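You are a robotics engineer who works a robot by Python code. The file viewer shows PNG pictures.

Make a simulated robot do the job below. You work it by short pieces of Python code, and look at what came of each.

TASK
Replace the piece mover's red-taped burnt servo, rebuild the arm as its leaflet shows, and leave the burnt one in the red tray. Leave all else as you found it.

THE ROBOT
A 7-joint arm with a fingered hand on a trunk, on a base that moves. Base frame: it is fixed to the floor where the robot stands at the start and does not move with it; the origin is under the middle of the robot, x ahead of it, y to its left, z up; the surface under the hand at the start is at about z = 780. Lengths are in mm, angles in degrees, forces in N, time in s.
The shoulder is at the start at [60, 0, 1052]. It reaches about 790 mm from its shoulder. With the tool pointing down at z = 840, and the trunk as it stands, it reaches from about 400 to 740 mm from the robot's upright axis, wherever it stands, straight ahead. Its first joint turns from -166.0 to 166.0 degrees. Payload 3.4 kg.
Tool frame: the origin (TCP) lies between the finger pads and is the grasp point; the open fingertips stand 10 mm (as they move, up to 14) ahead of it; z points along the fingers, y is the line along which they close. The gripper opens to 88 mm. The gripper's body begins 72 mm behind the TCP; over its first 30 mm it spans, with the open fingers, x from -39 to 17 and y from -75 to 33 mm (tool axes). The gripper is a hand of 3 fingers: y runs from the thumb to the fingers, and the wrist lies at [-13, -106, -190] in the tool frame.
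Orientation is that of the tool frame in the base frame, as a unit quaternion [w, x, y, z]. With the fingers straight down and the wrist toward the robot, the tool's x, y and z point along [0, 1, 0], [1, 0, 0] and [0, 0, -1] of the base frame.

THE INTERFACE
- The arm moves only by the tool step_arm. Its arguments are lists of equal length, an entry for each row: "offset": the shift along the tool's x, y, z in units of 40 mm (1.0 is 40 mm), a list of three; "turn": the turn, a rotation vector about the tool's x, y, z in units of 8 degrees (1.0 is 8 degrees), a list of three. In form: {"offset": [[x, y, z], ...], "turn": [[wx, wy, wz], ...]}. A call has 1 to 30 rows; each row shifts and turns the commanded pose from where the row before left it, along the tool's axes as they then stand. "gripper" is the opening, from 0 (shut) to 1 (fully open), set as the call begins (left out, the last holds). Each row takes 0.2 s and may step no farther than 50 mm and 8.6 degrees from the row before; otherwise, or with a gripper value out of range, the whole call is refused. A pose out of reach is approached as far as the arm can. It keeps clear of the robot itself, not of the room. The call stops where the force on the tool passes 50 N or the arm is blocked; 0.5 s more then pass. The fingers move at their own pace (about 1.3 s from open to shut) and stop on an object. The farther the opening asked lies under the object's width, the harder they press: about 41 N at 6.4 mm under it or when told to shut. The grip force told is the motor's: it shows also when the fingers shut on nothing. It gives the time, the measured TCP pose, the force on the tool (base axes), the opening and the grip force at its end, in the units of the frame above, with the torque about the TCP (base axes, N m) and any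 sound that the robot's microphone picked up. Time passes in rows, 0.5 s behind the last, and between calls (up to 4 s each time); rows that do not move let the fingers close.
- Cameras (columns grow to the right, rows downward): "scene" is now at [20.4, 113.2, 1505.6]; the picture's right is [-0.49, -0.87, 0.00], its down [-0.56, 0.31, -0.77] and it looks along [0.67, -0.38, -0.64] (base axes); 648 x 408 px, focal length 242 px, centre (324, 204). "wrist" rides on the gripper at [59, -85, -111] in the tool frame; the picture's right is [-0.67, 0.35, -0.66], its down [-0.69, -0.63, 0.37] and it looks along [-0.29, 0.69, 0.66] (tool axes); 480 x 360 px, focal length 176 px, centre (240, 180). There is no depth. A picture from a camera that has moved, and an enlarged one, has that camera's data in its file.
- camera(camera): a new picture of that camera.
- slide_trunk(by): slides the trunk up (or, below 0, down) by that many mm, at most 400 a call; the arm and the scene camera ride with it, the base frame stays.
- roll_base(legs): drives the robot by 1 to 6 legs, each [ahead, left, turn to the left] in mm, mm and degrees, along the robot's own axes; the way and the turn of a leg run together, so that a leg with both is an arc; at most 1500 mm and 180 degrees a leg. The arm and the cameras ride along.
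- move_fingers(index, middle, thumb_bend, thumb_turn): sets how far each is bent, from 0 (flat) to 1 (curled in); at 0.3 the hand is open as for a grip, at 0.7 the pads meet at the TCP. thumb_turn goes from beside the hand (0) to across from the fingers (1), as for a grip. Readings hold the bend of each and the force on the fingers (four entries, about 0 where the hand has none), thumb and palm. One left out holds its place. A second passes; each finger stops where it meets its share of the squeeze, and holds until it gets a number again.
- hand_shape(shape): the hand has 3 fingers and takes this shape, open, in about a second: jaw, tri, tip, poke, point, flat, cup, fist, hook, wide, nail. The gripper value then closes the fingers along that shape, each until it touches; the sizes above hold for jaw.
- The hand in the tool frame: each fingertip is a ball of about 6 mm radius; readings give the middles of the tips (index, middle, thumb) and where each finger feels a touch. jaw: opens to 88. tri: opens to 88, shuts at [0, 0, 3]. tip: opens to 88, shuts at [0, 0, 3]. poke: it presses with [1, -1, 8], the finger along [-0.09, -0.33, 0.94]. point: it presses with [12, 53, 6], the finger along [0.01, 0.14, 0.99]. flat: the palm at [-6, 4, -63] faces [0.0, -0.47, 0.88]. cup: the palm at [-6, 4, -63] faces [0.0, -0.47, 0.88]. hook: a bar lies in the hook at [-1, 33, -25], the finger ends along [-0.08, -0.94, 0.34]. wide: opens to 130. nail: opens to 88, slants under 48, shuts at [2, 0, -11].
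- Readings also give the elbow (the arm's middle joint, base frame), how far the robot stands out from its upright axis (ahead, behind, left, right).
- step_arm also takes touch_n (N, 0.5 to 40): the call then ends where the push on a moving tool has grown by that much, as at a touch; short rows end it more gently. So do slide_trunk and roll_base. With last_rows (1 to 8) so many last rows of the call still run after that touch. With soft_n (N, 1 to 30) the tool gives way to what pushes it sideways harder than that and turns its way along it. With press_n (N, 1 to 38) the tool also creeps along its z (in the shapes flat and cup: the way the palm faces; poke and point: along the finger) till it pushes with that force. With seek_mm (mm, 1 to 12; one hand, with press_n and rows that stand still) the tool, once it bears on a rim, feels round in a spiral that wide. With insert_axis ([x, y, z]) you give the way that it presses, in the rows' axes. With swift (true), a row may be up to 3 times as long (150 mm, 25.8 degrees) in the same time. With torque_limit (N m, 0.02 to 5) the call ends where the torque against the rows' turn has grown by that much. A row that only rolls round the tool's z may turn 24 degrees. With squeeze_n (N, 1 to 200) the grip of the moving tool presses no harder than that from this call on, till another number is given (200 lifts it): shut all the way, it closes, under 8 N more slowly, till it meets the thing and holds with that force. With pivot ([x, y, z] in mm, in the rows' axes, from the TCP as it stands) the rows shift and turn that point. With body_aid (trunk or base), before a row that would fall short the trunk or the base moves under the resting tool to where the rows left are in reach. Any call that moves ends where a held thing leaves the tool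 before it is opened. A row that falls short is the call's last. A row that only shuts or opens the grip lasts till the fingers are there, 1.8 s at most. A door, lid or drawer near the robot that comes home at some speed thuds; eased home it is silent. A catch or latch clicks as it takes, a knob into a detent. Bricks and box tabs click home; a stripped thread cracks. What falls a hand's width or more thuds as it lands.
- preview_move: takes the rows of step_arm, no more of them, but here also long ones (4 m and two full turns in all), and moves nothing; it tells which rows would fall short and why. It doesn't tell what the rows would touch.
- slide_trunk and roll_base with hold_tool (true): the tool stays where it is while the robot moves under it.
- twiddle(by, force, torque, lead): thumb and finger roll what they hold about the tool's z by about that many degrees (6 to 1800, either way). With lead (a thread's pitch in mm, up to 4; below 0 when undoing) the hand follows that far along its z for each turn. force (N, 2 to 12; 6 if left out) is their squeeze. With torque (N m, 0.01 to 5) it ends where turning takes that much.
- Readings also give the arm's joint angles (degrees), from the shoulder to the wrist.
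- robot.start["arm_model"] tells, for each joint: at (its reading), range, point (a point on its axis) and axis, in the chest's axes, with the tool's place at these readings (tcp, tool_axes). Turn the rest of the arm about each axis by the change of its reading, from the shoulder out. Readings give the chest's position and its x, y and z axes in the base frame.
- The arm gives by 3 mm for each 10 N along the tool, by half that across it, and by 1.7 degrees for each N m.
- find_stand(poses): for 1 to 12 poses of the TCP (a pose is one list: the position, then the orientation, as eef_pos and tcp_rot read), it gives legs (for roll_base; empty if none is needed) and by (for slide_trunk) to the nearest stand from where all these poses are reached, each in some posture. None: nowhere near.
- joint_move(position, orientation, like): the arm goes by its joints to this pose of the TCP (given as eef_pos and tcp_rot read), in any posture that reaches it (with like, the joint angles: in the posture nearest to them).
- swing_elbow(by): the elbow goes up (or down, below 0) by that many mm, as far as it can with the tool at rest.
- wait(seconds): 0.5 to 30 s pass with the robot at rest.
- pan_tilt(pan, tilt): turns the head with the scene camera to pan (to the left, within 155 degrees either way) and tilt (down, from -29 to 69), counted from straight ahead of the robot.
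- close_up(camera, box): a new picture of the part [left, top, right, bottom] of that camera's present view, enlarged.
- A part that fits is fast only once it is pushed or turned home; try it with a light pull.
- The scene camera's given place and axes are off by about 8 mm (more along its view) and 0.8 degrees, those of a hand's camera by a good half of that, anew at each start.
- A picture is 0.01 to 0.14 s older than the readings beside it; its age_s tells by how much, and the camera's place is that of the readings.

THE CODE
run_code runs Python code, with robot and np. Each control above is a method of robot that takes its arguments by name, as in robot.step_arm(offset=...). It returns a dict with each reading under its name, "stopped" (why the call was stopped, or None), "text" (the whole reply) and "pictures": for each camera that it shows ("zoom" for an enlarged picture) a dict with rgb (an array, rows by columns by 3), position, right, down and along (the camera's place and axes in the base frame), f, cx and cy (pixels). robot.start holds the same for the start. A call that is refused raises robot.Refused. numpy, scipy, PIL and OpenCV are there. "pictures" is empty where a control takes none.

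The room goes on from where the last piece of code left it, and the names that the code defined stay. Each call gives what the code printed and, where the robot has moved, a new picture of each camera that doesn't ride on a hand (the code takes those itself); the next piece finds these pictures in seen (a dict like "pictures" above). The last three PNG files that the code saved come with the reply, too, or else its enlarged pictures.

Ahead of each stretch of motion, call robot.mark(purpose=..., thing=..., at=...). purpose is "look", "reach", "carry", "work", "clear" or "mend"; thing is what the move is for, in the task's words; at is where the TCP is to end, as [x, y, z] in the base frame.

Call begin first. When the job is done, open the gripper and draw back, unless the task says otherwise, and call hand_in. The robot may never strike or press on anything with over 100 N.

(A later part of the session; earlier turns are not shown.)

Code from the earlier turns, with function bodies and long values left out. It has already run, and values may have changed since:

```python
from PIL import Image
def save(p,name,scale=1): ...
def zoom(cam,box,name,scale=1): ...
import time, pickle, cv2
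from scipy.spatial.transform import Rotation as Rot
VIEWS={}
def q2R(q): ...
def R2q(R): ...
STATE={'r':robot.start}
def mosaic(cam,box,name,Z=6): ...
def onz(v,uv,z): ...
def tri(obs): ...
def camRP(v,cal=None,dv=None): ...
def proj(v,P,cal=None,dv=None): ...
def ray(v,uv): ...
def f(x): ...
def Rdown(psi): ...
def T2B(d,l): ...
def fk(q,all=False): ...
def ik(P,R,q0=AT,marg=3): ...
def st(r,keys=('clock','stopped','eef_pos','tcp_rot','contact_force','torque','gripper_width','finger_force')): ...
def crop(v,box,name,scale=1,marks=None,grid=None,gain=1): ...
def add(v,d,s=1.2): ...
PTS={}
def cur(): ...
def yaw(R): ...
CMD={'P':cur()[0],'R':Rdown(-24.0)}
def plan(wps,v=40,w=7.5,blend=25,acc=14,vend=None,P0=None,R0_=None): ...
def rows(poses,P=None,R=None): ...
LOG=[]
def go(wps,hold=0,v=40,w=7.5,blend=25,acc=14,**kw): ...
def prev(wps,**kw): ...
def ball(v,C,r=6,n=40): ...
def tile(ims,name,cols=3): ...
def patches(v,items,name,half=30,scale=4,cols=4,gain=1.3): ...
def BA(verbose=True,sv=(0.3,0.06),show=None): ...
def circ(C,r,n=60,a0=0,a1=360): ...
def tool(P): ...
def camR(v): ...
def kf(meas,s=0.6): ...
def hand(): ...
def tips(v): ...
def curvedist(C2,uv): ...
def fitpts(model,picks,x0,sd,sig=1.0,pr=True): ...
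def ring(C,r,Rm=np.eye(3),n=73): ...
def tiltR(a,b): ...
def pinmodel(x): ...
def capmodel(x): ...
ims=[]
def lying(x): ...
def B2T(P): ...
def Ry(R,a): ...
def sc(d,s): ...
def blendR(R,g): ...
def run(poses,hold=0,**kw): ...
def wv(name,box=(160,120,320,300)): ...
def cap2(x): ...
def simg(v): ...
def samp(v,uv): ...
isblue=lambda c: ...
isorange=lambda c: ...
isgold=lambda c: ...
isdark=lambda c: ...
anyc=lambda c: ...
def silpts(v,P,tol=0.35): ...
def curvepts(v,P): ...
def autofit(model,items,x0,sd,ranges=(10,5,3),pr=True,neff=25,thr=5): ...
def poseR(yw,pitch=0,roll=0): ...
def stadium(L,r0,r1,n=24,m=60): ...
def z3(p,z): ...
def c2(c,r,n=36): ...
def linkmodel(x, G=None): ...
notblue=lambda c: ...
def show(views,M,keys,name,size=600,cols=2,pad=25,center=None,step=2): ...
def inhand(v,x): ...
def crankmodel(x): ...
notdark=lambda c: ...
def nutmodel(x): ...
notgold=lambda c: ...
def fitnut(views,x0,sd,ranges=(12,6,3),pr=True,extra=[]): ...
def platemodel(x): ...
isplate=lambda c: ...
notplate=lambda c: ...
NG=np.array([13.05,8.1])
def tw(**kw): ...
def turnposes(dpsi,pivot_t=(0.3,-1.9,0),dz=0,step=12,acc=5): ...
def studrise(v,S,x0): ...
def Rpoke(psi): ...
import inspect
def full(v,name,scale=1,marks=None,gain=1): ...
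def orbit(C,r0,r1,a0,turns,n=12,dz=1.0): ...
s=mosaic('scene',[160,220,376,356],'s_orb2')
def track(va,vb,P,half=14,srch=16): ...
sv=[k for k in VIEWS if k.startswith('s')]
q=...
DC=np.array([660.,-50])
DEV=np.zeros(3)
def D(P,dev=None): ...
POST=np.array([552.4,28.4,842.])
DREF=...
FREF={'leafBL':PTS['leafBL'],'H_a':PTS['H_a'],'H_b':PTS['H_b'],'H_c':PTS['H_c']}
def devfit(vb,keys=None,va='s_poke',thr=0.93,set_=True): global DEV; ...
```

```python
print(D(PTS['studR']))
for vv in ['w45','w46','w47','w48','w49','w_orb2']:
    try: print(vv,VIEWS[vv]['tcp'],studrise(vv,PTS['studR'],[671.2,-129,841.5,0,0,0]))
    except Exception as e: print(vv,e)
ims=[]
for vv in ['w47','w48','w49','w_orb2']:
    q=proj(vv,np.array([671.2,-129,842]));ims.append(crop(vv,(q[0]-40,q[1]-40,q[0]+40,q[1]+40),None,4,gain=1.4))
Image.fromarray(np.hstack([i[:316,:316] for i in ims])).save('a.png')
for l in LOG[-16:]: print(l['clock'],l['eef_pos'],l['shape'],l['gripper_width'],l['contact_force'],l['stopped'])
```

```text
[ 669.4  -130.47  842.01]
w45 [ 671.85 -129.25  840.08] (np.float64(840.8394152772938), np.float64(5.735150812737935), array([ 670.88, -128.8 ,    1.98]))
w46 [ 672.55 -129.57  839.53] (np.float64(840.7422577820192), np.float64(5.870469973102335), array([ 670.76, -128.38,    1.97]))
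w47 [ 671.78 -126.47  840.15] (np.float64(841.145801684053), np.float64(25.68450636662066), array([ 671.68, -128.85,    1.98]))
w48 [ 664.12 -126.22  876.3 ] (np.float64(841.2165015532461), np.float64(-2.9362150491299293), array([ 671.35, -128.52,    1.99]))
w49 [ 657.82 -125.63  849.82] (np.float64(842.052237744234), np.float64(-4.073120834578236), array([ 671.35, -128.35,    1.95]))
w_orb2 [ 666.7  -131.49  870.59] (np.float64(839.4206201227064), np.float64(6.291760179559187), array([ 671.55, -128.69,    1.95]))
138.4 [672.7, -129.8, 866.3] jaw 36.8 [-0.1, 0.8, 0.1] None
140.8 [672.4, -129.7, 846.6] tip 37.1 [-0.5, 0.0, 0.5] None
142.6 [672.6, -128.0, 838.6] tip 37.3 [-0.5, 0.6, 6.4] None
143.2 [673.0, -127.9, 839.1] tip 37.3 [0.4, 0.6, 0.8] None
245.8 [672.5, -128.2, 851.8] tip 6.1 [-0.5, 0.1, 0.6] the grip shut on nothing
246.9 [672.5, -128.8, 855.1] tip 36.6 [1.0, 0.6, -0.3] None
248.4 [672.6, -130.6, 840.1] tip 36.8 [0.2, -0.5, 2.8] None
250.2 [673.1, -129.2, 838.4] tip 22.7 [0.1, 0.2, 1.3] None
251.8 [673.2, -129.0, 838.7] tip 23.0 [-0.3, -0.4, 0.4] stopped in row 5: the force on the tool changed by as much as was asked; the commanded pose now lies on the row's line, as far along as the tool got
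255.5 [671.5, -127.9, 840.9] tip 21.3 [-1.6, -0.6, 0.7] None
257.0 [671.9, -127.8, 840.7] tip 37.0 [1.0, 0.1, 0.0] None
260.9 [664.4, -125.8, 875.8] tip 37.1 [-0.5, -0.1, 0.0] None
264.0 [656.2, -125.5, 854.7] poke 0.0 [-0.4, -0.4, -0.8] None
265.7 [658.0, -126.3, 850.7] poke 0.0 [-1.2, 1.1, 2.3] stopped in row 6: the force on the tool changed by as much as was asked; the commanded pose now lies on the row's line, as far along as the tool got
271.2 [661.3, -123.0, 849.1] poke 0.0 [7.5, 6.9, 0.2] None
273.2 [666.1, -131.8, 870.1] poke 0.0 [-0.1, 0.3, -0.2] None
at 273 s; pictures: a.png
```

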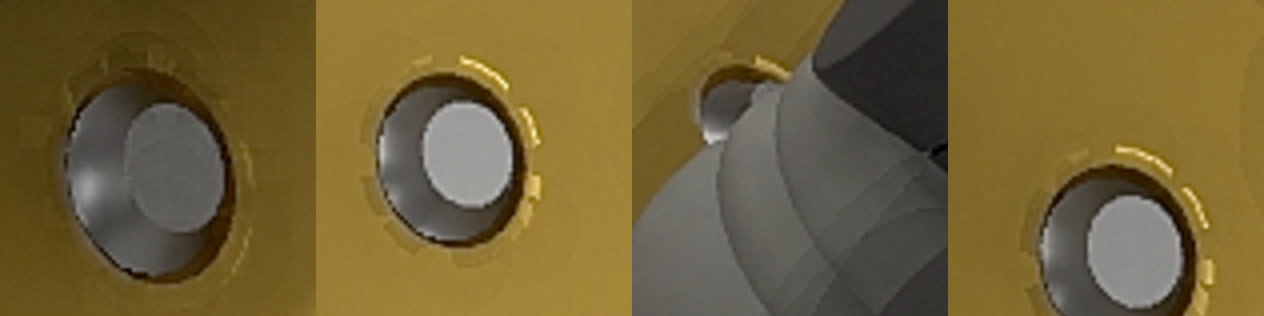

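```python
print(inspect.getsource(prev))
NR=D(PTS['studR']);NR[2]=840.3
for a,b in [(-140,90),(-120,80)]:
    ws=[(NR+[0,0,20],Rdown(-80)),(NR+[0,0,10],Rdown(a)),(NR,Rdown(a))]+[(NR,Rdown(p)) for p in np.linspace(a,b,9)[1:]]
    print(prev(ws))
for l in LOG[-9:-4]: print(l['clock'],l['eef_pos'],l['tcp_rot'],l['joint angles'],l["joints allow a turn about the tool's z of"],l['fingertips'],l['touch'])
print(robot.start['arm_model'])
```

```text
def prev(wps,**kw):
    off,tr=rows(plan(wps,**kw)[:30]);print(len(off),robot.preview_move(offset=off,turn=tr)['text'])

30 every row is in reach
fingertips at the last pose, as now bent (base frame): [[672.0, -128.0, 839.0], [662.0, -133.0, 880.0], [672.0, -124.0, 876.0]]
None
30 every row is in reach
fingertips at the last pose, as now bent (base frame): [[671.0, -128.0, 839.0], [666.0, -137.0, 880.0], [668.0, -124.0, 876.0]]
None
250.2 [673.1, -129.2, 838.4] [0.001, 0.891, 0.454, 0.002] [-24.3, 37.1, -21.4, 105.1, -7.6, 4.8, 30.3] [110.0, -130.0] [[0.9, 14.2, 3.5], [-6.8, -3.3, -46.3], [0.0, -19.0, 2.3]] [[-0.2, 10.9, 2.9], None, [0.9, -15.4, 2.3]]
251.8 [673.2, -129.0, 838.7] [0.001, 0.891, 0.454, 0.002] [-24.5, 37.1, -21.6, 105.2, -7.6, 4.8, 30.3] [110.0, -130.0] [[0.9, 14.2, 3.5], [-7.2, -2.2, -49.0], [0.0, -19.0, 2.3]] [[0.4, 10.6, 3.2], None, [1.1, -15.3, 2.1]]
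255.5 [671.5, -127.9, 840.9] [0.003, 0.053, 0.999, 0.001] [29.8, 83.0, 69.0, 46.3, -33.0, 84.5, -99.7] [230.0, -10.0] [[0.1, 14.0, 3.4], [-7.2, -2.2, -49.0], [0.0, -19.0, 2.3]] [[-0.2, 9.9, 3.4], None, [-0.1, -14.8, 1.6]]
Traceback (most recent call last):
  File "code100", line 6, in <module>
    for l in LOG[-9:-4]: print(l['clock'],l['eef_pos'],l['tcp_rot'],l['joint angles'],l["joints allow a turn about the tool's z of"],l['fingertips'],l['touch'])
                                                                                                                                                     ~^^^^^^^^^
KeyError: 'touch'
at 273 s; pictures: scene
```

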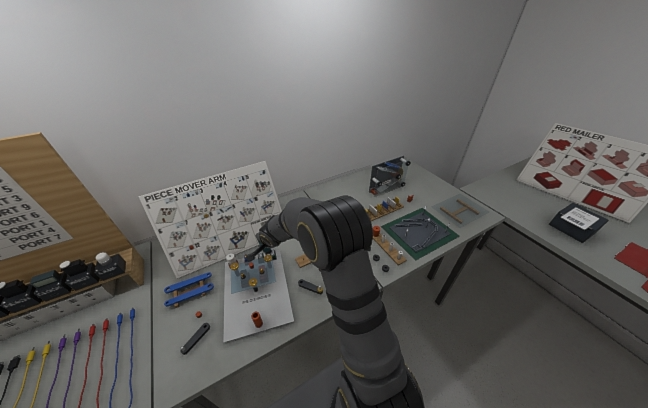

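```python
robot.mark(purpose='reach',thing='right rear thumb nut',at=[float(NR[0]),float(NR[1]),840.3])
st(robot.hand_shape(shape='tip'))
r=go([(np.r_[NR[:2],858],Rdown(-110))],gripper=0.42,v=40,w=8.4)
hand()
v=wv('w50');x=studrise('w50',PTS['studR'],[NR[0],NR[1],841.2,0,0,0]);print(x,fitnut(['w50'],[NR[0],NR[1],841.2,0,0,0],[2,2,.2,10,.1,.1]))
full('w50','a.png',marks=[proj('w50',NR*[1,1,0]+[0,0,842]),proj('w50',tips('w50'))])
```

```text
{'clock': 274.1, 'stopped': None, 'eef_pos': [666.2, -131.7, 870.1], 'tcp_rot': [0.0, 0.822, 0.57, -0.001], 'contact_force': [0.0, 0.4, -0.5], 'torque': [0.04, 0.01, -0.02], 'gripper_width': 82.6, 'finger_force': 0.1}
t 277.3 stop: None | P [ 670.5 -129.7  859.2] est [ 670.21 -129.91  858.88] yaw -110.04 tilt [-0.04 -0.23] err [1.1  0.77 1.2 ] F [ 0.6 -0.7  0.6] T [0.0, 0.0, 0.01] w 36.6 ff 0.1
{'shape': 'tip', 'bend': [0.53, 0.93, 0.54, 1.0], 'finger forces': [0.0, 0.0, 0.1, 0.0, 0.0, 0.0], 'fingertips': [[-0.2, 23.9, 2.9], [-7.4, -2.8, -40.0], [-0.1, -24.6, 3.6]], 'joint angles': [-39.3, 58.4, -39.0, 71.5, -4.5, 64.3, 102.4], "joints allow a turn about the tool's z of": [40.0, -200.0], 'trunk travel left (down, up)': [-527.0, 63.0]}
nut [ 668.88 -130.44  841.14    3.61    0.     -0.  ] 66.0
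(np.float64(841.1617514110596), np.float64(3.716339576283855), array([ 668.9 , -130.44,    1.97])) [ 668.88 -130.44  841.14    3.61    0.     -0.  ]
at 277 s; pictures: scene, a.png
```

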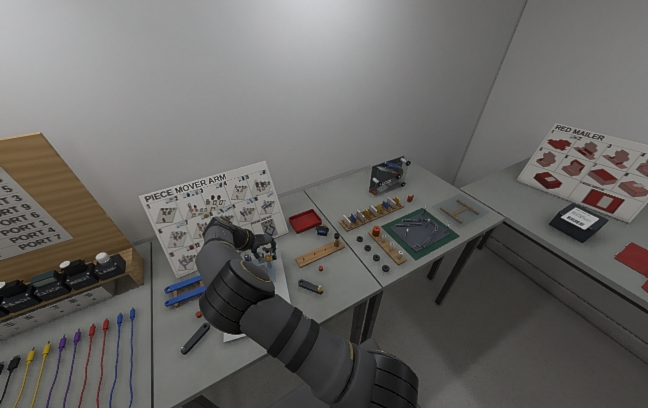

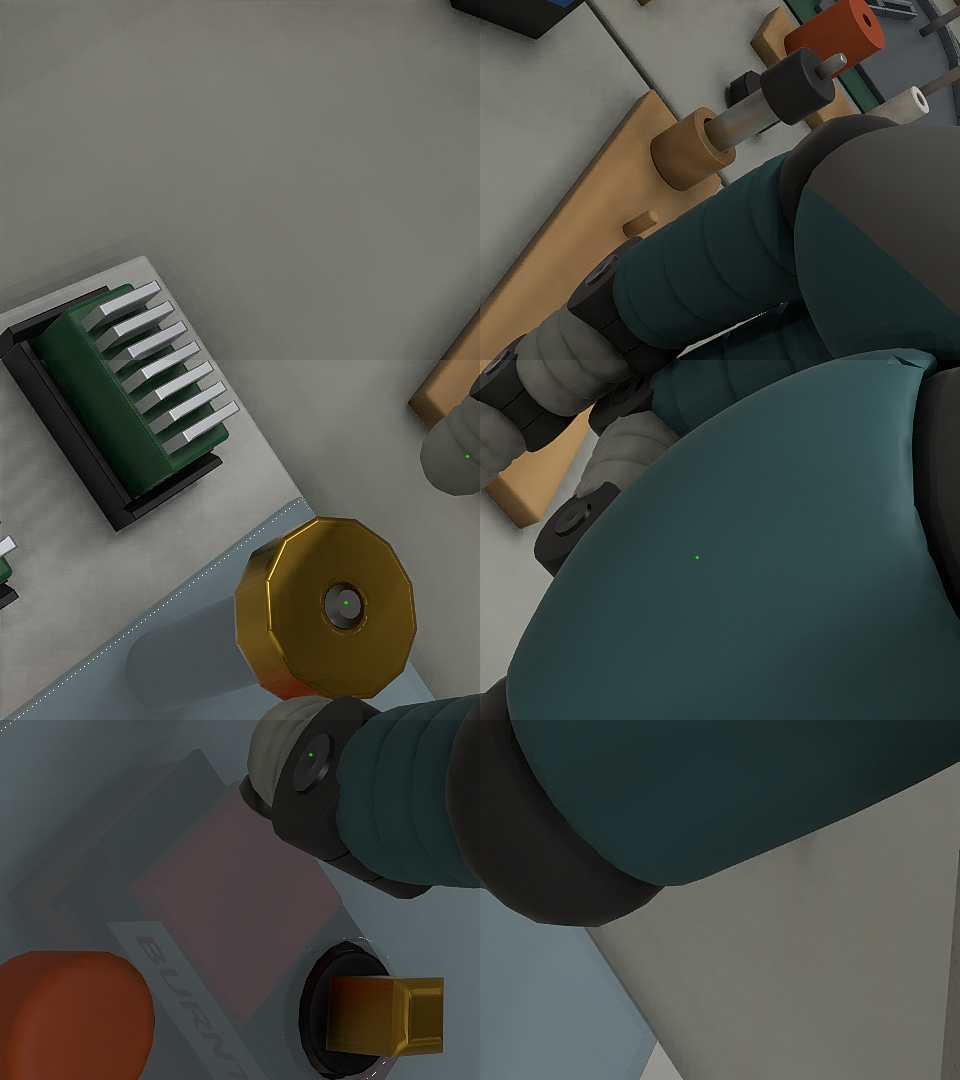

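```python
def roll(dpsi,step=12,acc=5):
    P0,R0=CMD['P'].copy(),CMD['R'];n=1
    while True:
        i=np.arange(n);vv=np.minimum(np.minimum(acc*(i+.7),acc*(n-i-.3)),step)
        if vv.sum()>=abs(dpsi):break
        n+=1
    s=np.cumsum(vv)/vv.sum()
    return [(P0,R0@Rot.from_rotvec([0,0,-np.radians(dpsi*a)]).as_matrix()) for a in s]
def grip_info():
    r=STATE['r'];print('   tips',r['fingertips'][0],r['fingertips'][2],'touch',r.get('touch'),'ff',r['finger forces'][0],r['finger forces'][2],'J',r['joint angles'],r.get('sound',''))
NR=np.array([669.1,-130.4,840.2])
r=go([(NR,Rdown(-110))],v=12,acc=5,touch_n=4)
assert not r['stopped']
robot.mark(purpose='work',thing='right rear thumb nut',at=[669.1,-130.4,840.7])
r=run([],hold=3,gripper=0,squeeze_n=7);grip_info()
assert 20<r['gripper_width']<26
r=run(roll(180,12));grip_info()
v=wv('w51');print(studrise('w51',PTS['studR'],[NR[0],NR[1],841.7,0,0,0]));full('w51','a.png')
```

```text
t 278.7 stop: None | P [ 669.6 -131.3  839. ] est [ 669.25 -130.68  839.83] yaw -110.04 tilt [-0.04 -0.23] err [ 0.5 -0.9 -1.2] F [ 0.1 -0.7  0.8] T [0.02, -0.01, -0.03] w 36.6 ff 0.1
t 280.2 stop: None | P [ 669.6 -131.2  839. ] est [ 669.34 -130.8   839.63] yaw -110.04 tilt [-0.02 -0.11] err [ 0.35 -0.52 -0.83] F [0.26 0.14 0.66] T [0.0, 0.01, -0.02] w 21.4 ff 3.1
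  >> ['touch: [[0.7, 13.4, 3.2], -, [-1.7, -13.5, 2.5]]']
   tips [-0.1, 17.0, 2.9] [-0.3, -17.1, 2.9] touch [[0.7, 13.4, 3.2], None, [-1.7, -13.5, 2.5]] ff 3.0 0.1 J [-39.0, 60.2, -38.4, 71.9, -4.1, 62.3, 103.3] 
t 284.1 stop: None | P [ 669.1 -131.1  838.9] est [ 669.12 -131.07  838.97] yaw 70.19 tilt [ 0.11 -0.02] err [-0.24 -0.3  -0.73] F [-0.3  1.6  1. ] T [0.02, 0.01, 0.0] w 18.2 ff 7.5
  >> ['touch: [[1.3, 12.4, 3.1], -, [-0.3, -12.1, 1.9]]']
   tips [0.9, 12.8, 2.7] [-0.3, -14.4, 2.2] touch [[1.3, 12.4, 3.1], None, [-0.3, -12.1, 1.9]] ff 5.5 0.1 J [39.6, 84.5, 76.5, 60.0, -41.1, 74.0, -83.6] 
(np.float64(841.4863585707469), np.float64(7.994753908668999), array([ 669.49, -130.89,    1.98]))
at 284 s; pictures: scene, a.png
```

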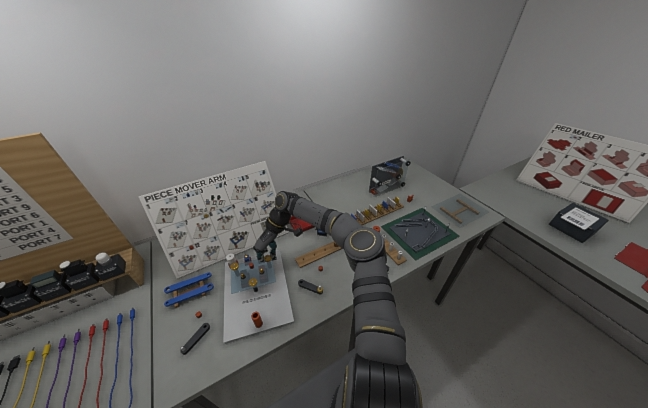

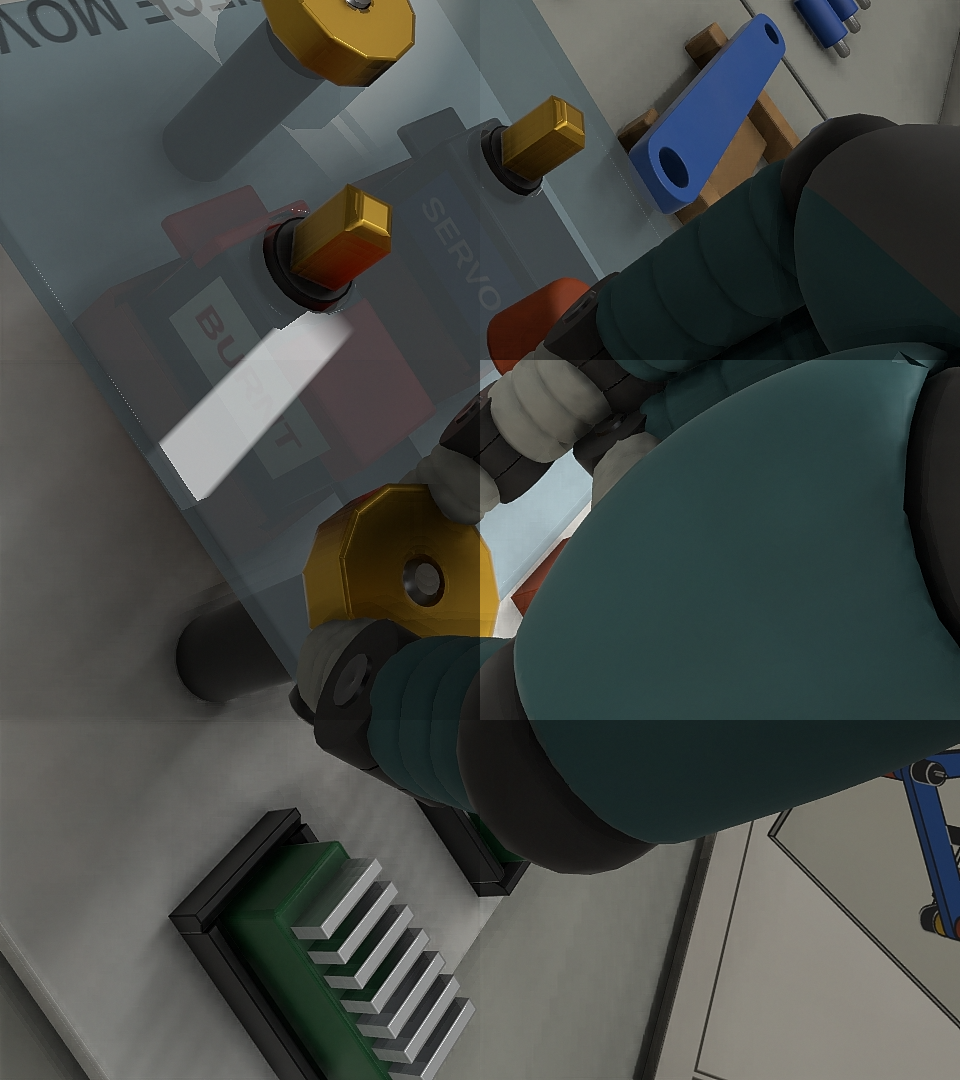

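```python
P0=CMD['P'].copy()
r=run([(P0+[0,0,z],CMD['R']) for z in (1,2,3)],touch_n=3);grip_info()
v=wv('w52');print(studrise('w52',PTS['studR'],[NR[0],NR[1],841.7,0,0,0]))
q=proj('w52',NR);crop('w52',(q[0]-150,q[1]-150,q[0]+150,q[1]+150),'a.png',3,gain=1.4)
```

```text
t 285.4 stop: stopped in row 3: the force on the tool changed by as much as was asked; the commanded pose now lies on the row's line, as far along as the tool got | P [ 669.1 -131.2  839.4] est [ 669.12 -130.47  839.83] yaw 70.08 tilt [-0.02 -0.11] err [-0.02 -0.73 -3.43] F [-1.7  0.7 -0.3] T [-0.01, 0.04, -0.05] w 18.2 ff 7.1
  >> ['touch: [[1.7, 12.1, 3.3], -, [-1.5, -12.5, 2.0]]']
   tips [0.9, 12.8, 2.7] [-0.9, -14.0, 2.4] touch [[1.7, 12.1, 3.3], None, [-1.5, -12.5, 2.0]] ff 5.2 0.1 J [39.6, 84.3, 76.3, 60.1, -41.0, 74.0, -83.5] 
(np.float64(841.5333483529272), np.float64(9.957234978198258), array([ 669.19, -130.58,    1.97]))
at 285 s; pictures: scene, a.png
```

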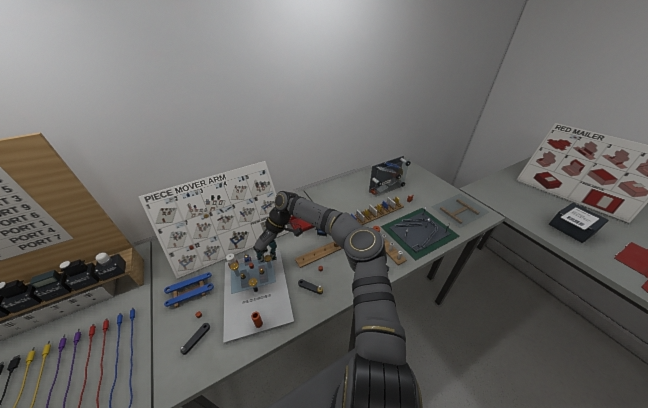

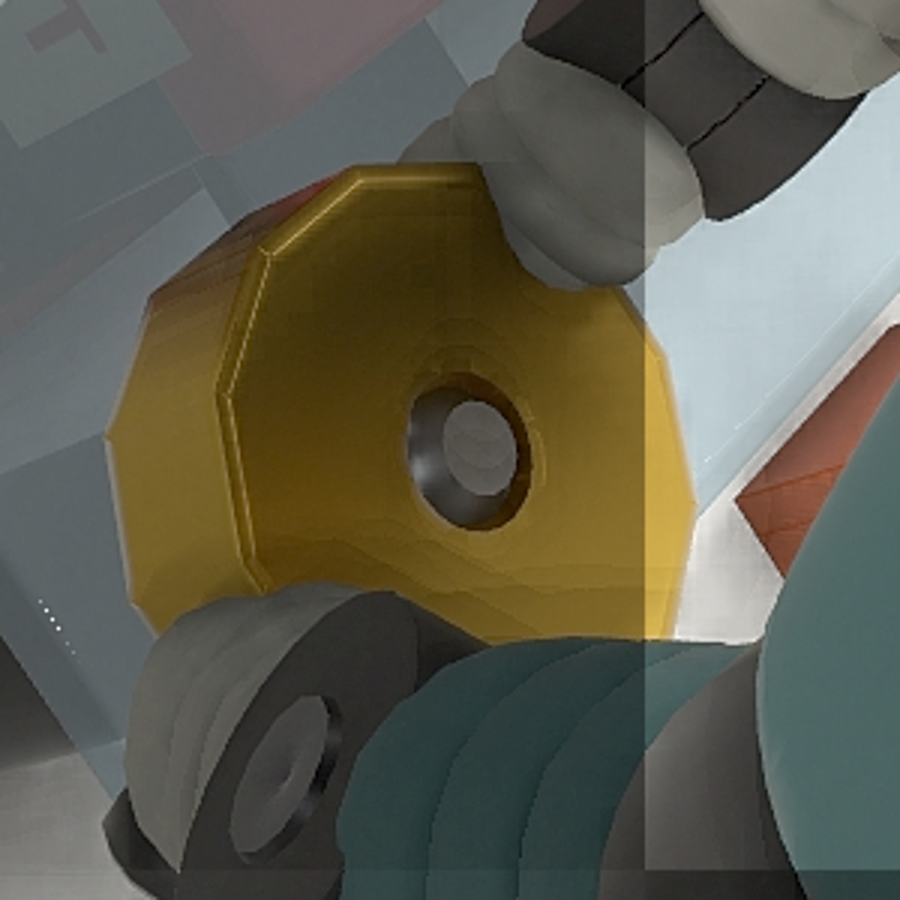

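```python
def stroke_off(C,z,a,b,first=False,sq=6,op=0.42,name=None,S=None,ztop=None):
    if not first:
        P1=np.r_[C[:2],z+1.5];ps=[(CMD['P'],CMD['R']),(P1,CMD['R'])]
        P0,R0=CMD['P'],CMD['R'];CMD['P']=P1;ps+=roll(a-yaw(R0),18,7);CMD['P']=P0
        ps+=[(np.r_[C[:2],z],Rdown(a))]
        r=run(ps,gripper=op);assert not r['stopped']
        if np.linalg.norm(CMD['P']-np.r_[C[:2],z])>1.0: r=run([(np.r_[C[:2],z],Rdown(a))])
    r=run([],hold=2,gripper=0,squeeze_n=sq)
    assert 17<r['gripper_width']<27,r['gripper_width']
    r=run(roll(b-a,12));assert not r['stopped'];grip_info()
    P0=CMD['P'].copy()
    r=run([(P0+[0,0,q],CMD['R']) for q in (1,2,3)],touch_n=3)
    if name:
        wv(name)
        try: print('   RISE',studrise(name,S,[C[0],C[1],ztop,0,0,0]))
        except Exception as e: print(e)
    return r['stopped'] is None
k=0;z=840.5
for i in range(2):
    k+=1;z+=0.45
    free=stroke_off(NR,z,-110,70,name=f'wR{k}',S=PTS['studR'],ztop=z+1.2)
    if free: break
print(free,k)
q=proj(f'wR{k}',NR);crop(f'wR{k}',(q[0]-150,q[1]-150,q[0]+150,q[1]+150),'a.png',3,gain=1.4)
```

```text
t 290.1 stop: None | P [ 670.1 -130.6  841.9] est [ 670.   -130.58  841.81] yaw -109.92 tilt [-0.07  0.25] err [ 1.   -0.2   0.95] F [ 0.  -0.1 -0.1] T [0.03, 0.01, -0.03] w 37.6 ff 0.0
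t 290.8 stop: None | P [ 669.4 -129.4  842.1] est [ 669.24 -129.92  841.5 ] yaw -109.92 tilt [-0.07  0.25] err [0.3  1.   1.15] F [0.1 0.2 0.1] T [0.0, -0.02, 0.02] w 37.6 ff 0.0
t 292.4 stop: None | P [ 669.2 -129.5  841.7] est [ 669.23 -129.79  841.56] yaw -109.92 tilt [-0.07  0.25] err [-0.04  0.42  0.2 ] F [0.01 0.09 0.  ] T [0.0, -0.02, -0.04] w 23.3 ff 5.9
  >> ['touch: [[1.8, 12.7, 3.4], -, [0.0, -11.6, 2.0]]']
t 296.3 stop: None | P [ 668.2 -130.8  840. ] est [ 668.3  -130.7   840.15] yaw 69.96 tilt [ 0.11 -0.02] err [-1.03 -1.01 -1.56] F [ 1.1 -0.8  0.6] T [-0.01, 0.01, -0.02] w 20.2 ff 6.1
  >> ['touch: [[-0.1, 12.0, 3.2], -, [0.0, -12.6, 2.2]]']
   tips [0.5, 17.0, 3.9] [0.8, -15.2, 2.4] touch [[-0.1, 12.0, 3.2], None, [0.0, -12.6, 2.2]] ff 5.7 0.0 J [40.2, 87.2, 80.0, 60.2, -45.6, 74.9, -82.2] 
t 297.6 stop: stopped in row 3: the force on the tool changed by as much as was asked; the commanded pose now lies on the row's line, as far along as the tool got | P [ 668.6 -130.9  840.4] est [ 668.3 -130.7  840.4] yaw 69.96 tilt [ 0.09 -0.13] err [ 0.3  -0.2  -2.75] F [-0.3 -0.7 -0.4] T [0.02, 0.0, -0.01] w 20.4 ff 5.8
  >> ['touch: [[0.5, 13.5, 3.2], -, [1.4, -12.6, 1.9]]']
   RISE (np.float64(841.9355337110887), np.float64(2.237410648577305), array([ 668.71, -130.67,    1.98]))
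t 302.4 stop: None | P [ 669.4 -129.4  843.4] est [ 669.37 -129.5   843.21] yaw -110.04 tilt [ 0. -0.] err [0.3 1.  2. ] F [ 0.3  0.6 -0.6] T [0.05, 0.01, 0.0] w 36.7 ff 0.0
t 303.2 stop: None | P [ 669.3 -130.4  840.9] est [ 669.2  -130.4   841.16] yaw -109.81 tilt [-0.02 -0.11] err [ 0.2  0.  -0.5] F [0.3 0.  1.1] T [0.01, -0.02, -0.01] w 36.7 ff 0.1
t 304.8 stop: None | P [ 668.9 -130.7  840.9] est [ 669.1  -130.5   841.08] yaw -109.92 tilt [-0.02 -0.11] err [-0.3  -0.3  -0.26] F [-0.34 -0.26 -0.01] T [-0.01, 0.02, -0.02] w 19.2 ff 5.6
  >> ['touch: [[0.0, 11.9, 2.7], -, [-0.3, -13.2, 3.2]]']
t 308.7 stop: None | P [ 668.8 -130.4  841.2] est [ 669.1  -130.5   841.08] yaw 70.19 tilt [0.17 0.32] err [-0.3   0.1   0.12] F [2.1 2.6 1.4] T [0.0, -0.05, 0.01] w 16.4 ff 6.0
  >> ['touch: [[-0.4, 13.4, 3.0], -, [0.5, -11.9, 1.6]]']
   tips [0.3, 12.7, 2.1] [0.7, -14.1, 1.6] touch [[-0.4, 13.4, 3.0], None, [0.5, -11.9, 1.6]] ff 6.2 0.0 J [40.1, 87.0, 79.8, 59.7, -44.9, 75.2, -82.6] 
t 309.6 stop: None | P [ 668.8 -130.3  841.8] est [ 669.1  -130.5   844.08] yaw 70.19 tilt [0.04 0.23] err [-0.3   0.2  -2.28] F [ 0.   2.5 -3.6] T [0.0, 0.03, -0.03] w 15.4 ff 6.2
  >> ['touch: [[-0.5, 12.8, 3.0], -, [0.0, -12.2, 2.2]]']
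   RISE (np.float64(842.5584487502346), np.float64(5.014408357694786), array([ 669.02, -130.56,    1.98]))
True 2
at 310 s; pictures: scene, a.png
```

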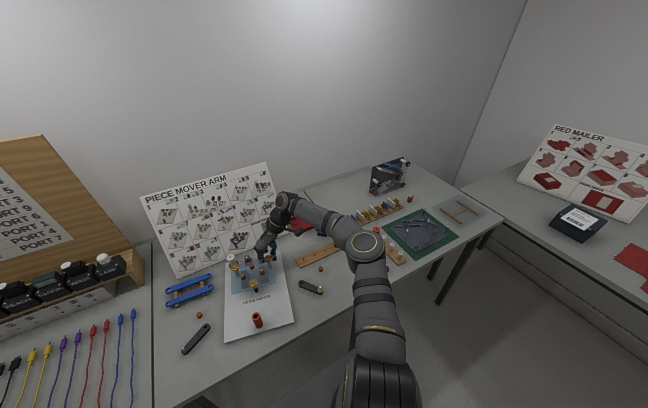

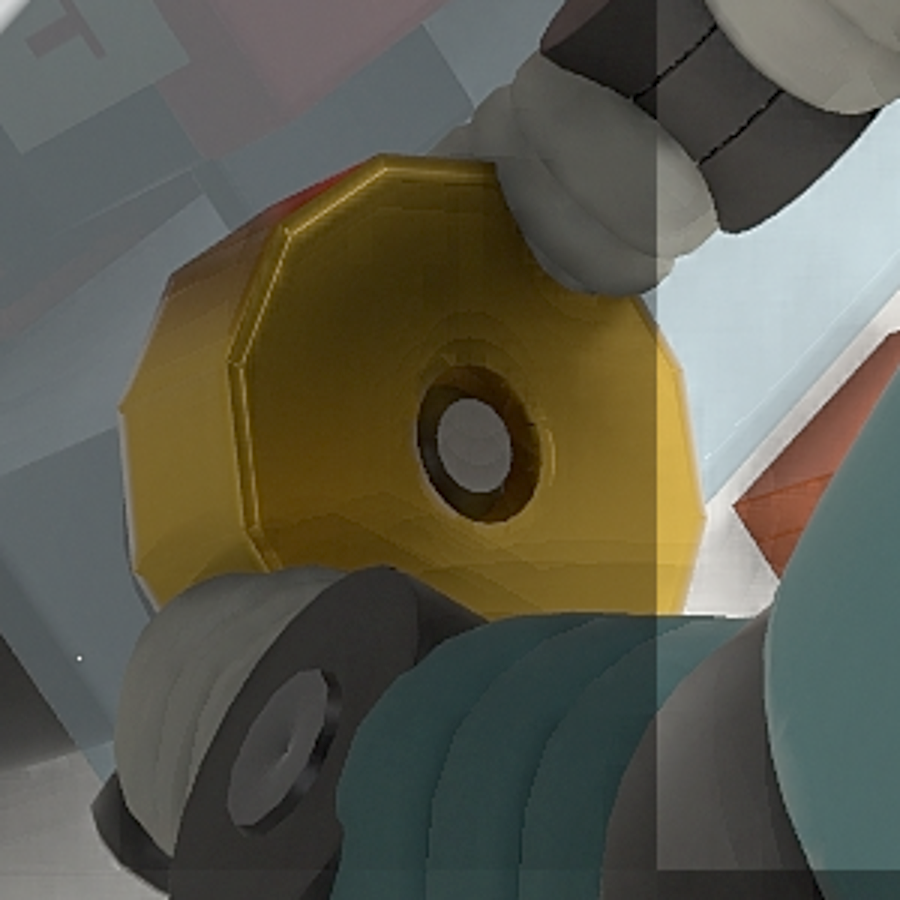

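```python
def stroke_off(C,z,a,b,first=False,sq=5,op=0.42,name=None,S=None,ztop=None,pull=3):
    if not first:
        P1=np.r_[C[:2],z+1.5];ps=[(CMD['P'],CMD['R']),(P1,CMD['R'])]
        P0,R0=CMD['P'],CMD['R'];CMD['P']=P1;ps+=roll((a-yaw(R0)+360)%360-360,18,7);CMD['P']=P0
        ps+=[(np.r_[C[:2],z],Rdown(a))]
        r=run(ps,gripper=op);assert not r['stopped']
    r=run([],hold=2,gripper=0,squeeze_n=sq)
    assert 16<r['gripper_width']<27,r['gripper_width']
    ps=roll(b-a,12);P0,R1=ps[-1]
    r=run(ps+[(P0+[0,0,pull*q],R1) for q in (.5,1)]);assert not r['stopped'];grip_info()
    if name:
        wv(name)
        try: print('   RISE',studrise(name,S,[C[0],C[1],ztop,0,0,0]))
        except Exception as e: print(e)
    return r['contact_force'][2]>-1.6
for i in range(2):
    k+=1;z+=0.47
    free=stroke_off(NR,z,-110,70,name=f'wR{k}',S=PTS['studR'],ztop=z+1.2)
    if free: break
print(free,k)
q=proj(f'wR{k}',NR);crop(f'wR{k}',(q[0]-150,q[1]-150,q[0]+150,q[1]+150),'a.png',3,gain=1.4)
```

```text
t 314.7 stop: None | P [ 669.1 -130.   841.4] est [ 669.1  -130.02  841.42] yaw -110.04 tilt [0.02 0.11] err [ 0.    0.4  -0.47] F [ 0.1 -0.6 -0.6] T [-0.01, 0.03, -0.01] w 36.8 ff 0.1
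t 316.2 stop: None | P [ 668.7 -131.8  842.6] est [ 668.9  -130.89  842.  ] yaw -109.81 tilt [-0.09  0.13] err [-0.4  -1.78  1.18] F [-0.37 -0.5   0.15] T [0.01, -0.01, -0.01] w 17.1 ff 4.8
  >> ['touch: [[-0.1, 11.8, 3.9], -, [-0.1, -12.8, 2.6]]']
t 320.2 stop: None | P [ 668.4 -129.4  842.3] est [ 668.9  -130.89  845.  ] yaw 69.96 tilt [ 0.11 -0.02] err [-0.5   1.49 -2.7 ] F [ 0.7  2.5 -2.7] T [-0.03, 0.03, -0.04] w 14.4 ff 5.3
  >> ['touch: [[0.7, 13.2, 4.1], -, [0.0, -12.3, 3.1]]']
   tips [0.3, 12.8, 4.0] [-0.1, -14.3, 2.2] touch [[0.7, 13.2, 4.1], None, [0.0, -12.3, 3.1]] ff 5.0 0.0 J [40.3, 86.3, 79.3, 60.3, -44.5, 74.8, -82.3] 
   RISE (np.float64(842.9812872605552), np.float64(6.1538358444252035), array([ 668.95, -129.69,    1.98]))
t 325.1 stop: None | P [ 670.3 -130.3  842. ] est [ 670.24 -130.31  842.02] yaw -110.04 tilt [ 0. -0.] err [ 1.2   0.1  -0.34] F [-0.2 -0.3 -0.1] T [0.02, 0.04, 0.0] w 35.6 ff 0.1
t 326.7 stop: None | P [ 670.2 -130.5  841.8] est [ 670.22 -130.4   841.91] yaw -109.92 tilt [ 0. -0.] err [-0.04 -0.19 -0.22] F [-0.25 -0.29  0.02] T [-0.02, -0.01, 0.01] w 22.9 ff 4.8
  >> ['touch: [[0.7, 12.1, 3.7], -, [0.1, -13.1, 1.5]]']
t 330.8 stop: None | P [ 668.7 -131.3  843.4] est [ 670.22 -130.4   844.91] yaw 69.85 tilt [-0.36 -0.05] err [-1.52 -0.9  -1.51] F [-0.6  0.4 -3.4] T [-0.01, -0.02, -0.02] w 19.9 ff 4.9
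  >> ['touch: [[1.3, 12.5, 3.6], -, [-0.1, -12.1, 1.9]]']
   tips [0.0, 16.7, 4.7] [0.3, -17.2, 2.7] touch [[1.3, 12.5, 3.6], None, [-0.1, -12.1, 1.9]] ff 4.1 0.0 J [40.0, 87.4, 81.1, 59.7, -46.6, 76.0, -81.3] 
   RISE (np.float64(843.51732390679), np.float64(27.681857968741785), array([ 669.6 , -131.02,    1.99]))
False 4
at 331 s; pictures: scene, a.png
```

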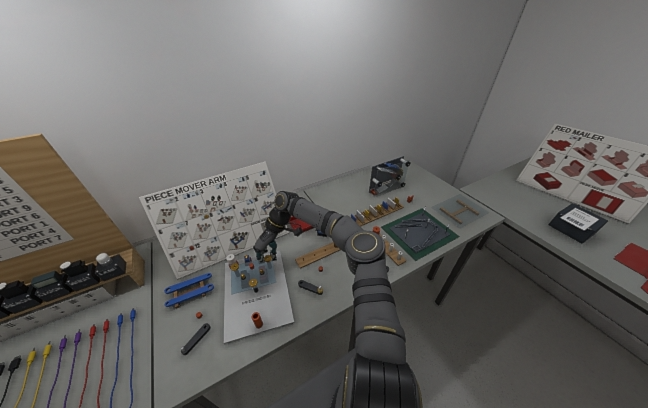

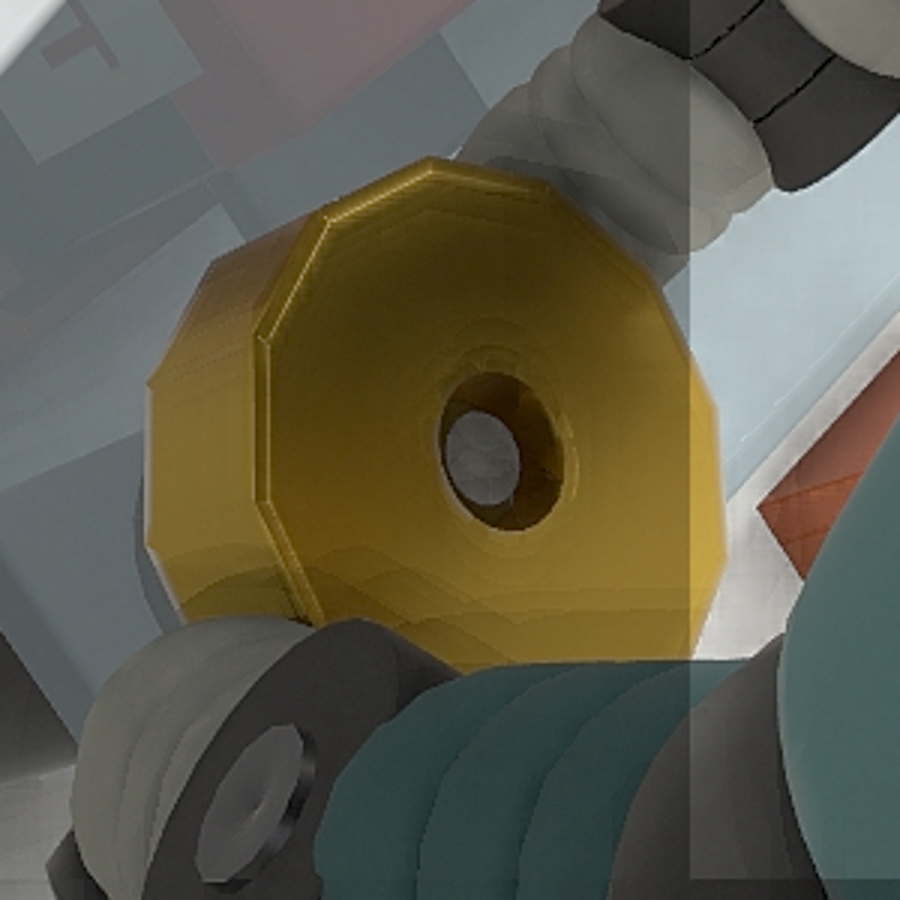

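```python
def stroke_off(C,z,a,b,first=False,sq=5,op=0.41,name=None,S=None,ztop=None,pull=3,sp=14,rsp=21):
    if not first:
        P1=np.r_[C[:2],z+1.0];ps=[(P1,CMD['R'])]
        P0,R0=CMD['P'],CMD['R'];CMD['P']=P1;ps+=roll((a-yaw(R0)+360)%360-360,rsp,7);CMD['P']=P0
        ps+=[(np.r_[C[:2],z],Rdown(a))]
        r=run(ps,gripper=op);assert not r['stopped']
    r=run([],hold=1,gripper=0,squeeze_n=sq)
    assert 14<r['gripper_width']<27.5,r['gripper_width']
    ps=roll(b-a,sp,6);P0,R1=ps[-1]
    r=run(ps+([(P0+[0,0,pull*q],R1) for q in (.5,1)] if pull else []));assert not r['stopped'];grip_info()
    if name:
        wv(name)
        try: print('   RISE',studrise(name,S,[C[0],C[1],ztop,0,0,0]) if ztop<843.8 else fitnut([name],[C[0],C[1],ztop,0,0,0],[.2,.2,2,10,.1,.1],pr=False))
        except Exception as e: print(e)
    return r['contact_force'][2]>-1.6
for i in range(3):
    k+=1;z+=0.48
    free=stroke_off(NR,z,-110,70,name=f'wR{k}',S=PTS['studR'],ztop=z+1.2)
    if free: break
print(free,k)
q=proj(f'wR{k}',NR);crop(f'wR{k}',(q[0]-150,q[1]-150,q[0]+150,q[1]+150),'a.png',3,gain=1.4)
```

```text
t 334.0 stop: None | P [ 667.4 -130.6  842.4] est [ 667.49 -130.59  842.42] yaw -110.04 tilt [ 0.07 -0.25] err [-1.7  -0.2  -0.42] F [ 0.2  0.3 -1. ] T [0.0, -0.01, 0.0] w 34.7 ff 0.1
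t 335.3 stop: None | P [ 667.4 -130.7  842. ] est [ 667.44 -130.64  842.22] yaw -110.04 tilt [-0.04 -0.23] err [-0.09 -0.11 -0.42] F [-0.15 -0.32  0.17] T [-0.04, -0.02, -0.02] w 18.6 ff 4.4
  >> ['touch: [[0.2, 12.3, 3.7], -, [0.2, -14.1, 2.1]]']
t 339.3 stop: None | P [ 667.2 -130.3  845.4] est [ 667.22 -130.33  845.38] yaw 70.08 tilt [-0.13 -0.09] err [-0.24  0.34  0.18] F [0.3 0.1 0.6] T [0.0, 0.02, 0.02] w 12.8 ff 2.6
  >> ['touch: [[0.8, 13.1, -8.9], -, [-1.1, -11.0, -2.4]]']
   tips [1.2, 7.9, 1.3] [-1.1, -12.8, 1.5] touch [[0.8, 13.1, -8.9], None, [-1.1, -11.0, -2.4]] ff 2.1 0.1 J [40.3, 86.7, 81.2, 60.2, -46.0, 76.2, -81.3] 
   RISE [ 669.16 -130.45  845.6    14.16    0.     -0.  ]
True 5
at 339 s; pictures: scene, a.png
```

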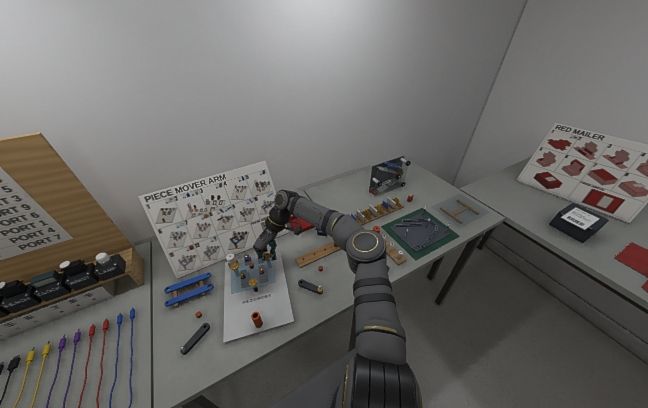

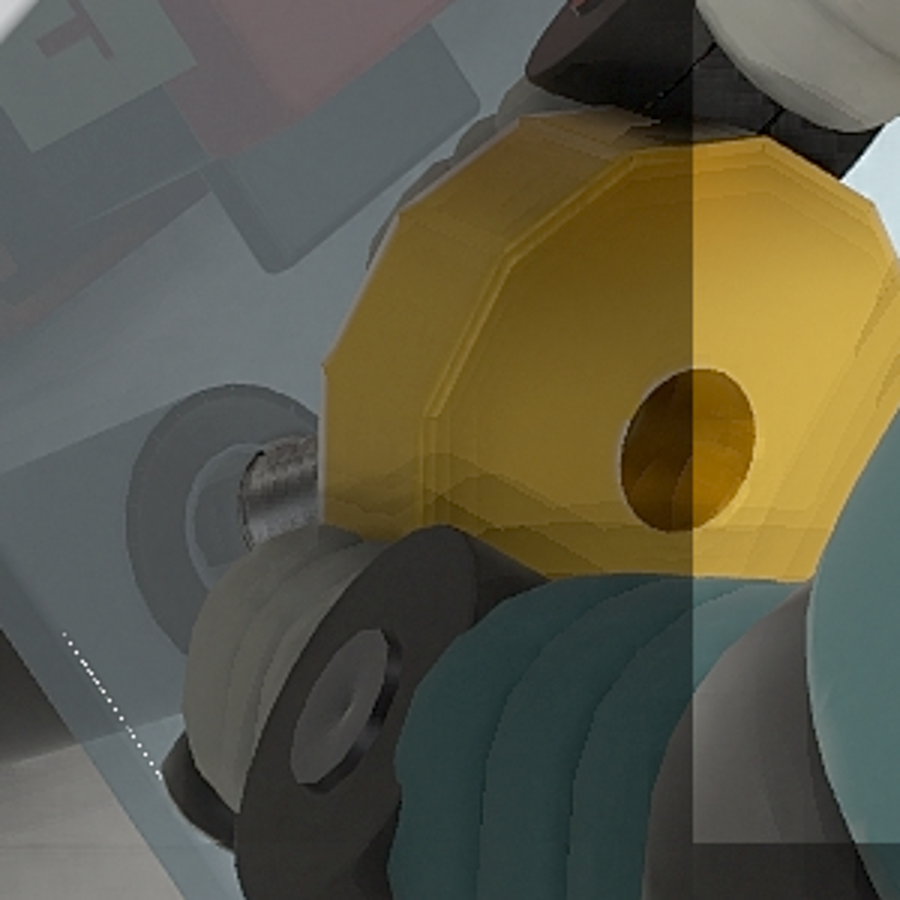

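```python
full(f'wR{k}','a.png',gain=1.3,marks=[proj(f'wR{k}',tips(f'wR{k}'))])
s=mosaic('scene',[160,220,376,356],'s53');crop(s,(520,100,780,360),'b.png',4,gain=1.3)
devfit('s53');hand();print(STATE['r'].get('touch'))
```

```text
dev [-1.09 -1.37 -0.49] fixed off [0.01 0.03 0.  ] 4 {'bBL': np.float64(0.05), 'bFL': np.float64(0.07), 'bFR': np.float64(0.11), 'motor': np.float64(0.18), 'post': np.float64(0.05), 'txt': np.float64(0.09), 'txt2': np.float64(0.08), 'studF': np.float64(0.08), 'shaftL': np.float64(0.19)}
{'shape': 'tip', 'bend': [0.69, 0.99, 0.64, 1.0], 'finger forces': [2.1, 0.1, 0.1, 0.0, 2.4, 0.1], 'fingertips': [[1.2, 7.9, 1.3], [-6.8, -2.9, -46.4], [-1.1, -12.8, 1.5]], 'joint angles': [40.3, 86.7, 81.2, 60.2, -46.0, 76.2, -81.3], "joints allow a turn about the tool's z of": [70.0, -30.0], 'trunk travel left (down, up)': [-531.0, 59.0]}
[[0.8, 13.1, -8.9], None, [-1.1, -11.0, -2.4]]
at 339 s; pictures: a.png, b.png
```

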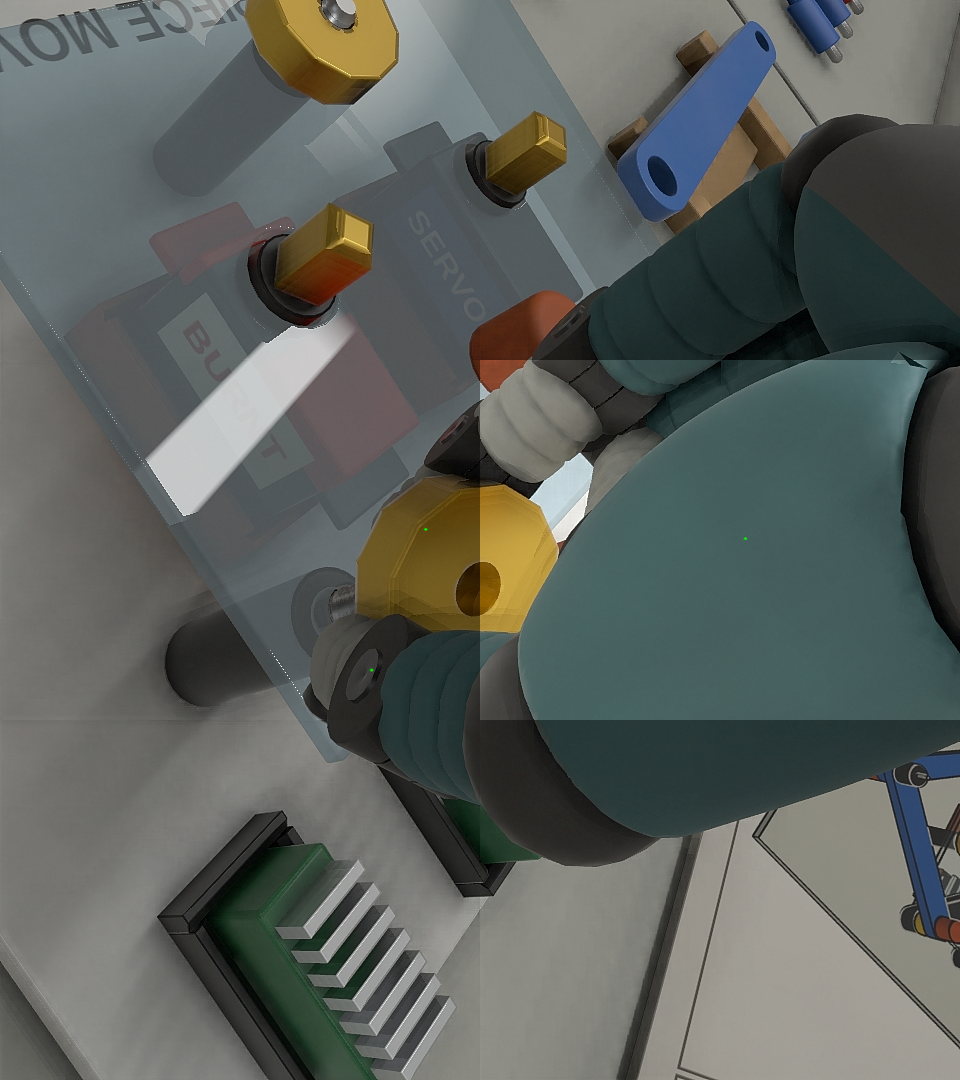

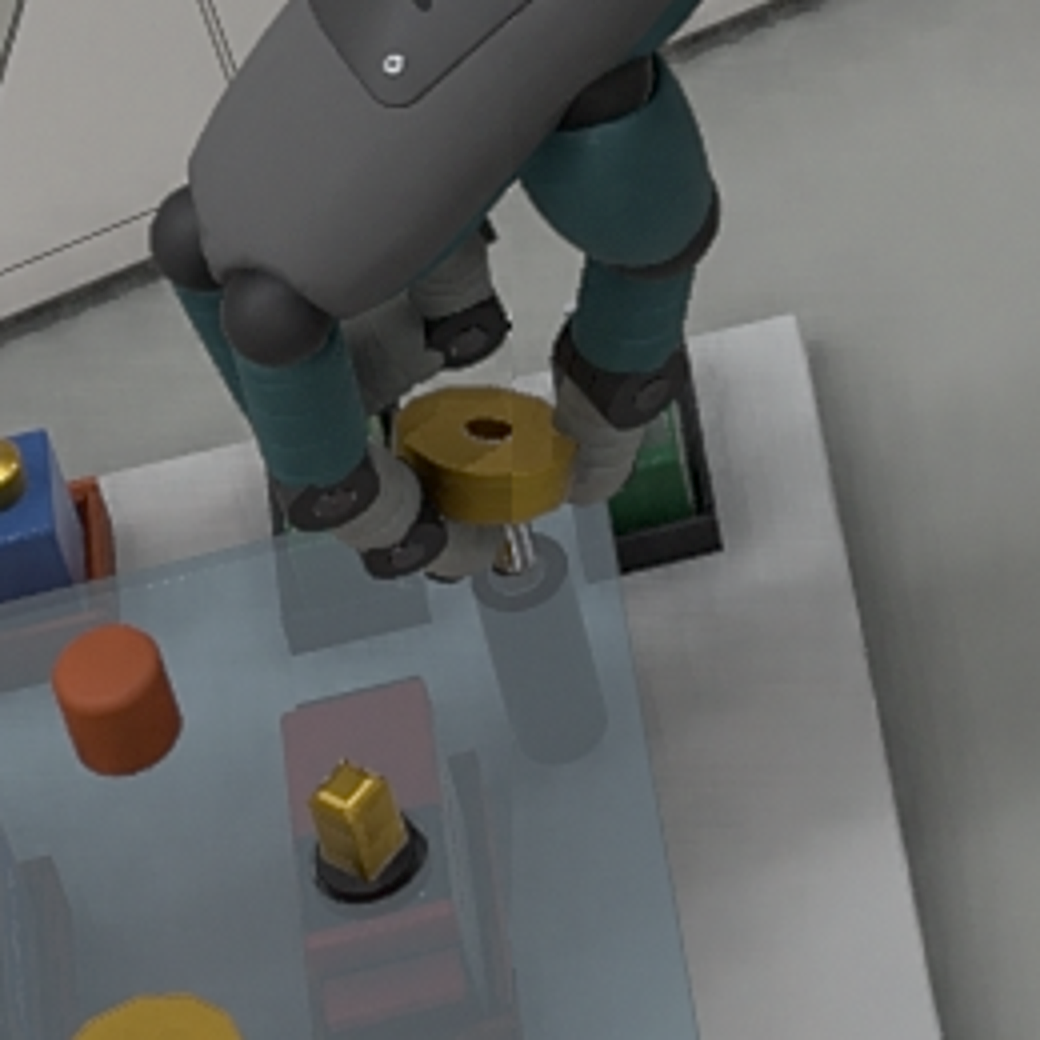

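```python
print(NG)
c=tri([('wR5',(478,589)),('s53',(520+489/4,100+429/4))]) if True else None
print(c)
```

```text
[13.05  8.1 ]
(array([ 671.35, -132.84,  853.91]), [0.17, 0.17])
at 339 s; pictures: none, as the robot has not moved
```

```python
isbrown=lambda c:(c[...,0]>c[...,2]+20)&(c[...,0]<110)
best=[]
for rx,ry in [(15,-5),(0,0),(20,5),(10,10),(15,-15)]:
  for yw in (0,15):
    x=autofit(nutmodel,[('wR5','body','sil',isgold,None),('s53','body','sil',isgold,None)],np.r_[c[0],yw,rx,ry],[.4,.4,.4,10,10,10],ranges=(10,6,3),pr=False)
    best.append(x)
print(np.array(best))
x=np.median(best,axis=0);x[3]=best[0][3]
M=nutmodel(x)
a=crop('wR5',(330,440,600,710),None,3,marks=[proj('wR5',M['top']),proj('wR5',M['hole']),(proj('wR5',M['body'][72:]),(255,0,0))],gain=1.3)
b=crop('s53',(600,170,690,260),None,9,marks=[proj('s53',M['top']),proj('s53',M['hole']),(proj('s53',M['body'][72:]),(255,0,0))],gain=1.3)
Image.fromarray(np.hstack([a,b])).save('a.png')
Rm=tiltR(x[4],x[5]);print((x[:3]-CMD['P'])@CMD['R'],Rm[:,2]@CMD['R'])
```

```text
[[ 671.34 -132.84  854.01   12.16   27.87    3.48]
 [ 671.46 -132.71  854.07   16.39   27.34    3.59]
 [ 671.25 -133.05  853.99   11.48   22.09    7.1 ]
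 [ 671.09 -133.55  854.02   27.49   17.5     8.52]
 [ 671.29 -132.88  854.06   12.55   27.91    3.74]
 [ 671.31 -132.86  854.06   12.7    27.92    3.76]
 [ 671.31 -132.87  854.05   12.11   27.82    3.67]
 [ 671.53 -132.77  853.89   19.71   27.45    3.37]
 [ 671.33 -132.83  854.03   12.43   27.77    3.5 ]
 [ 671.73 -132.67  853.93   21.7    27.74    3.43]]
[-4.23 -0.71 -8.59] [-0.22 -0.42 -0.88]
at 339 s; pictures: a.png
```

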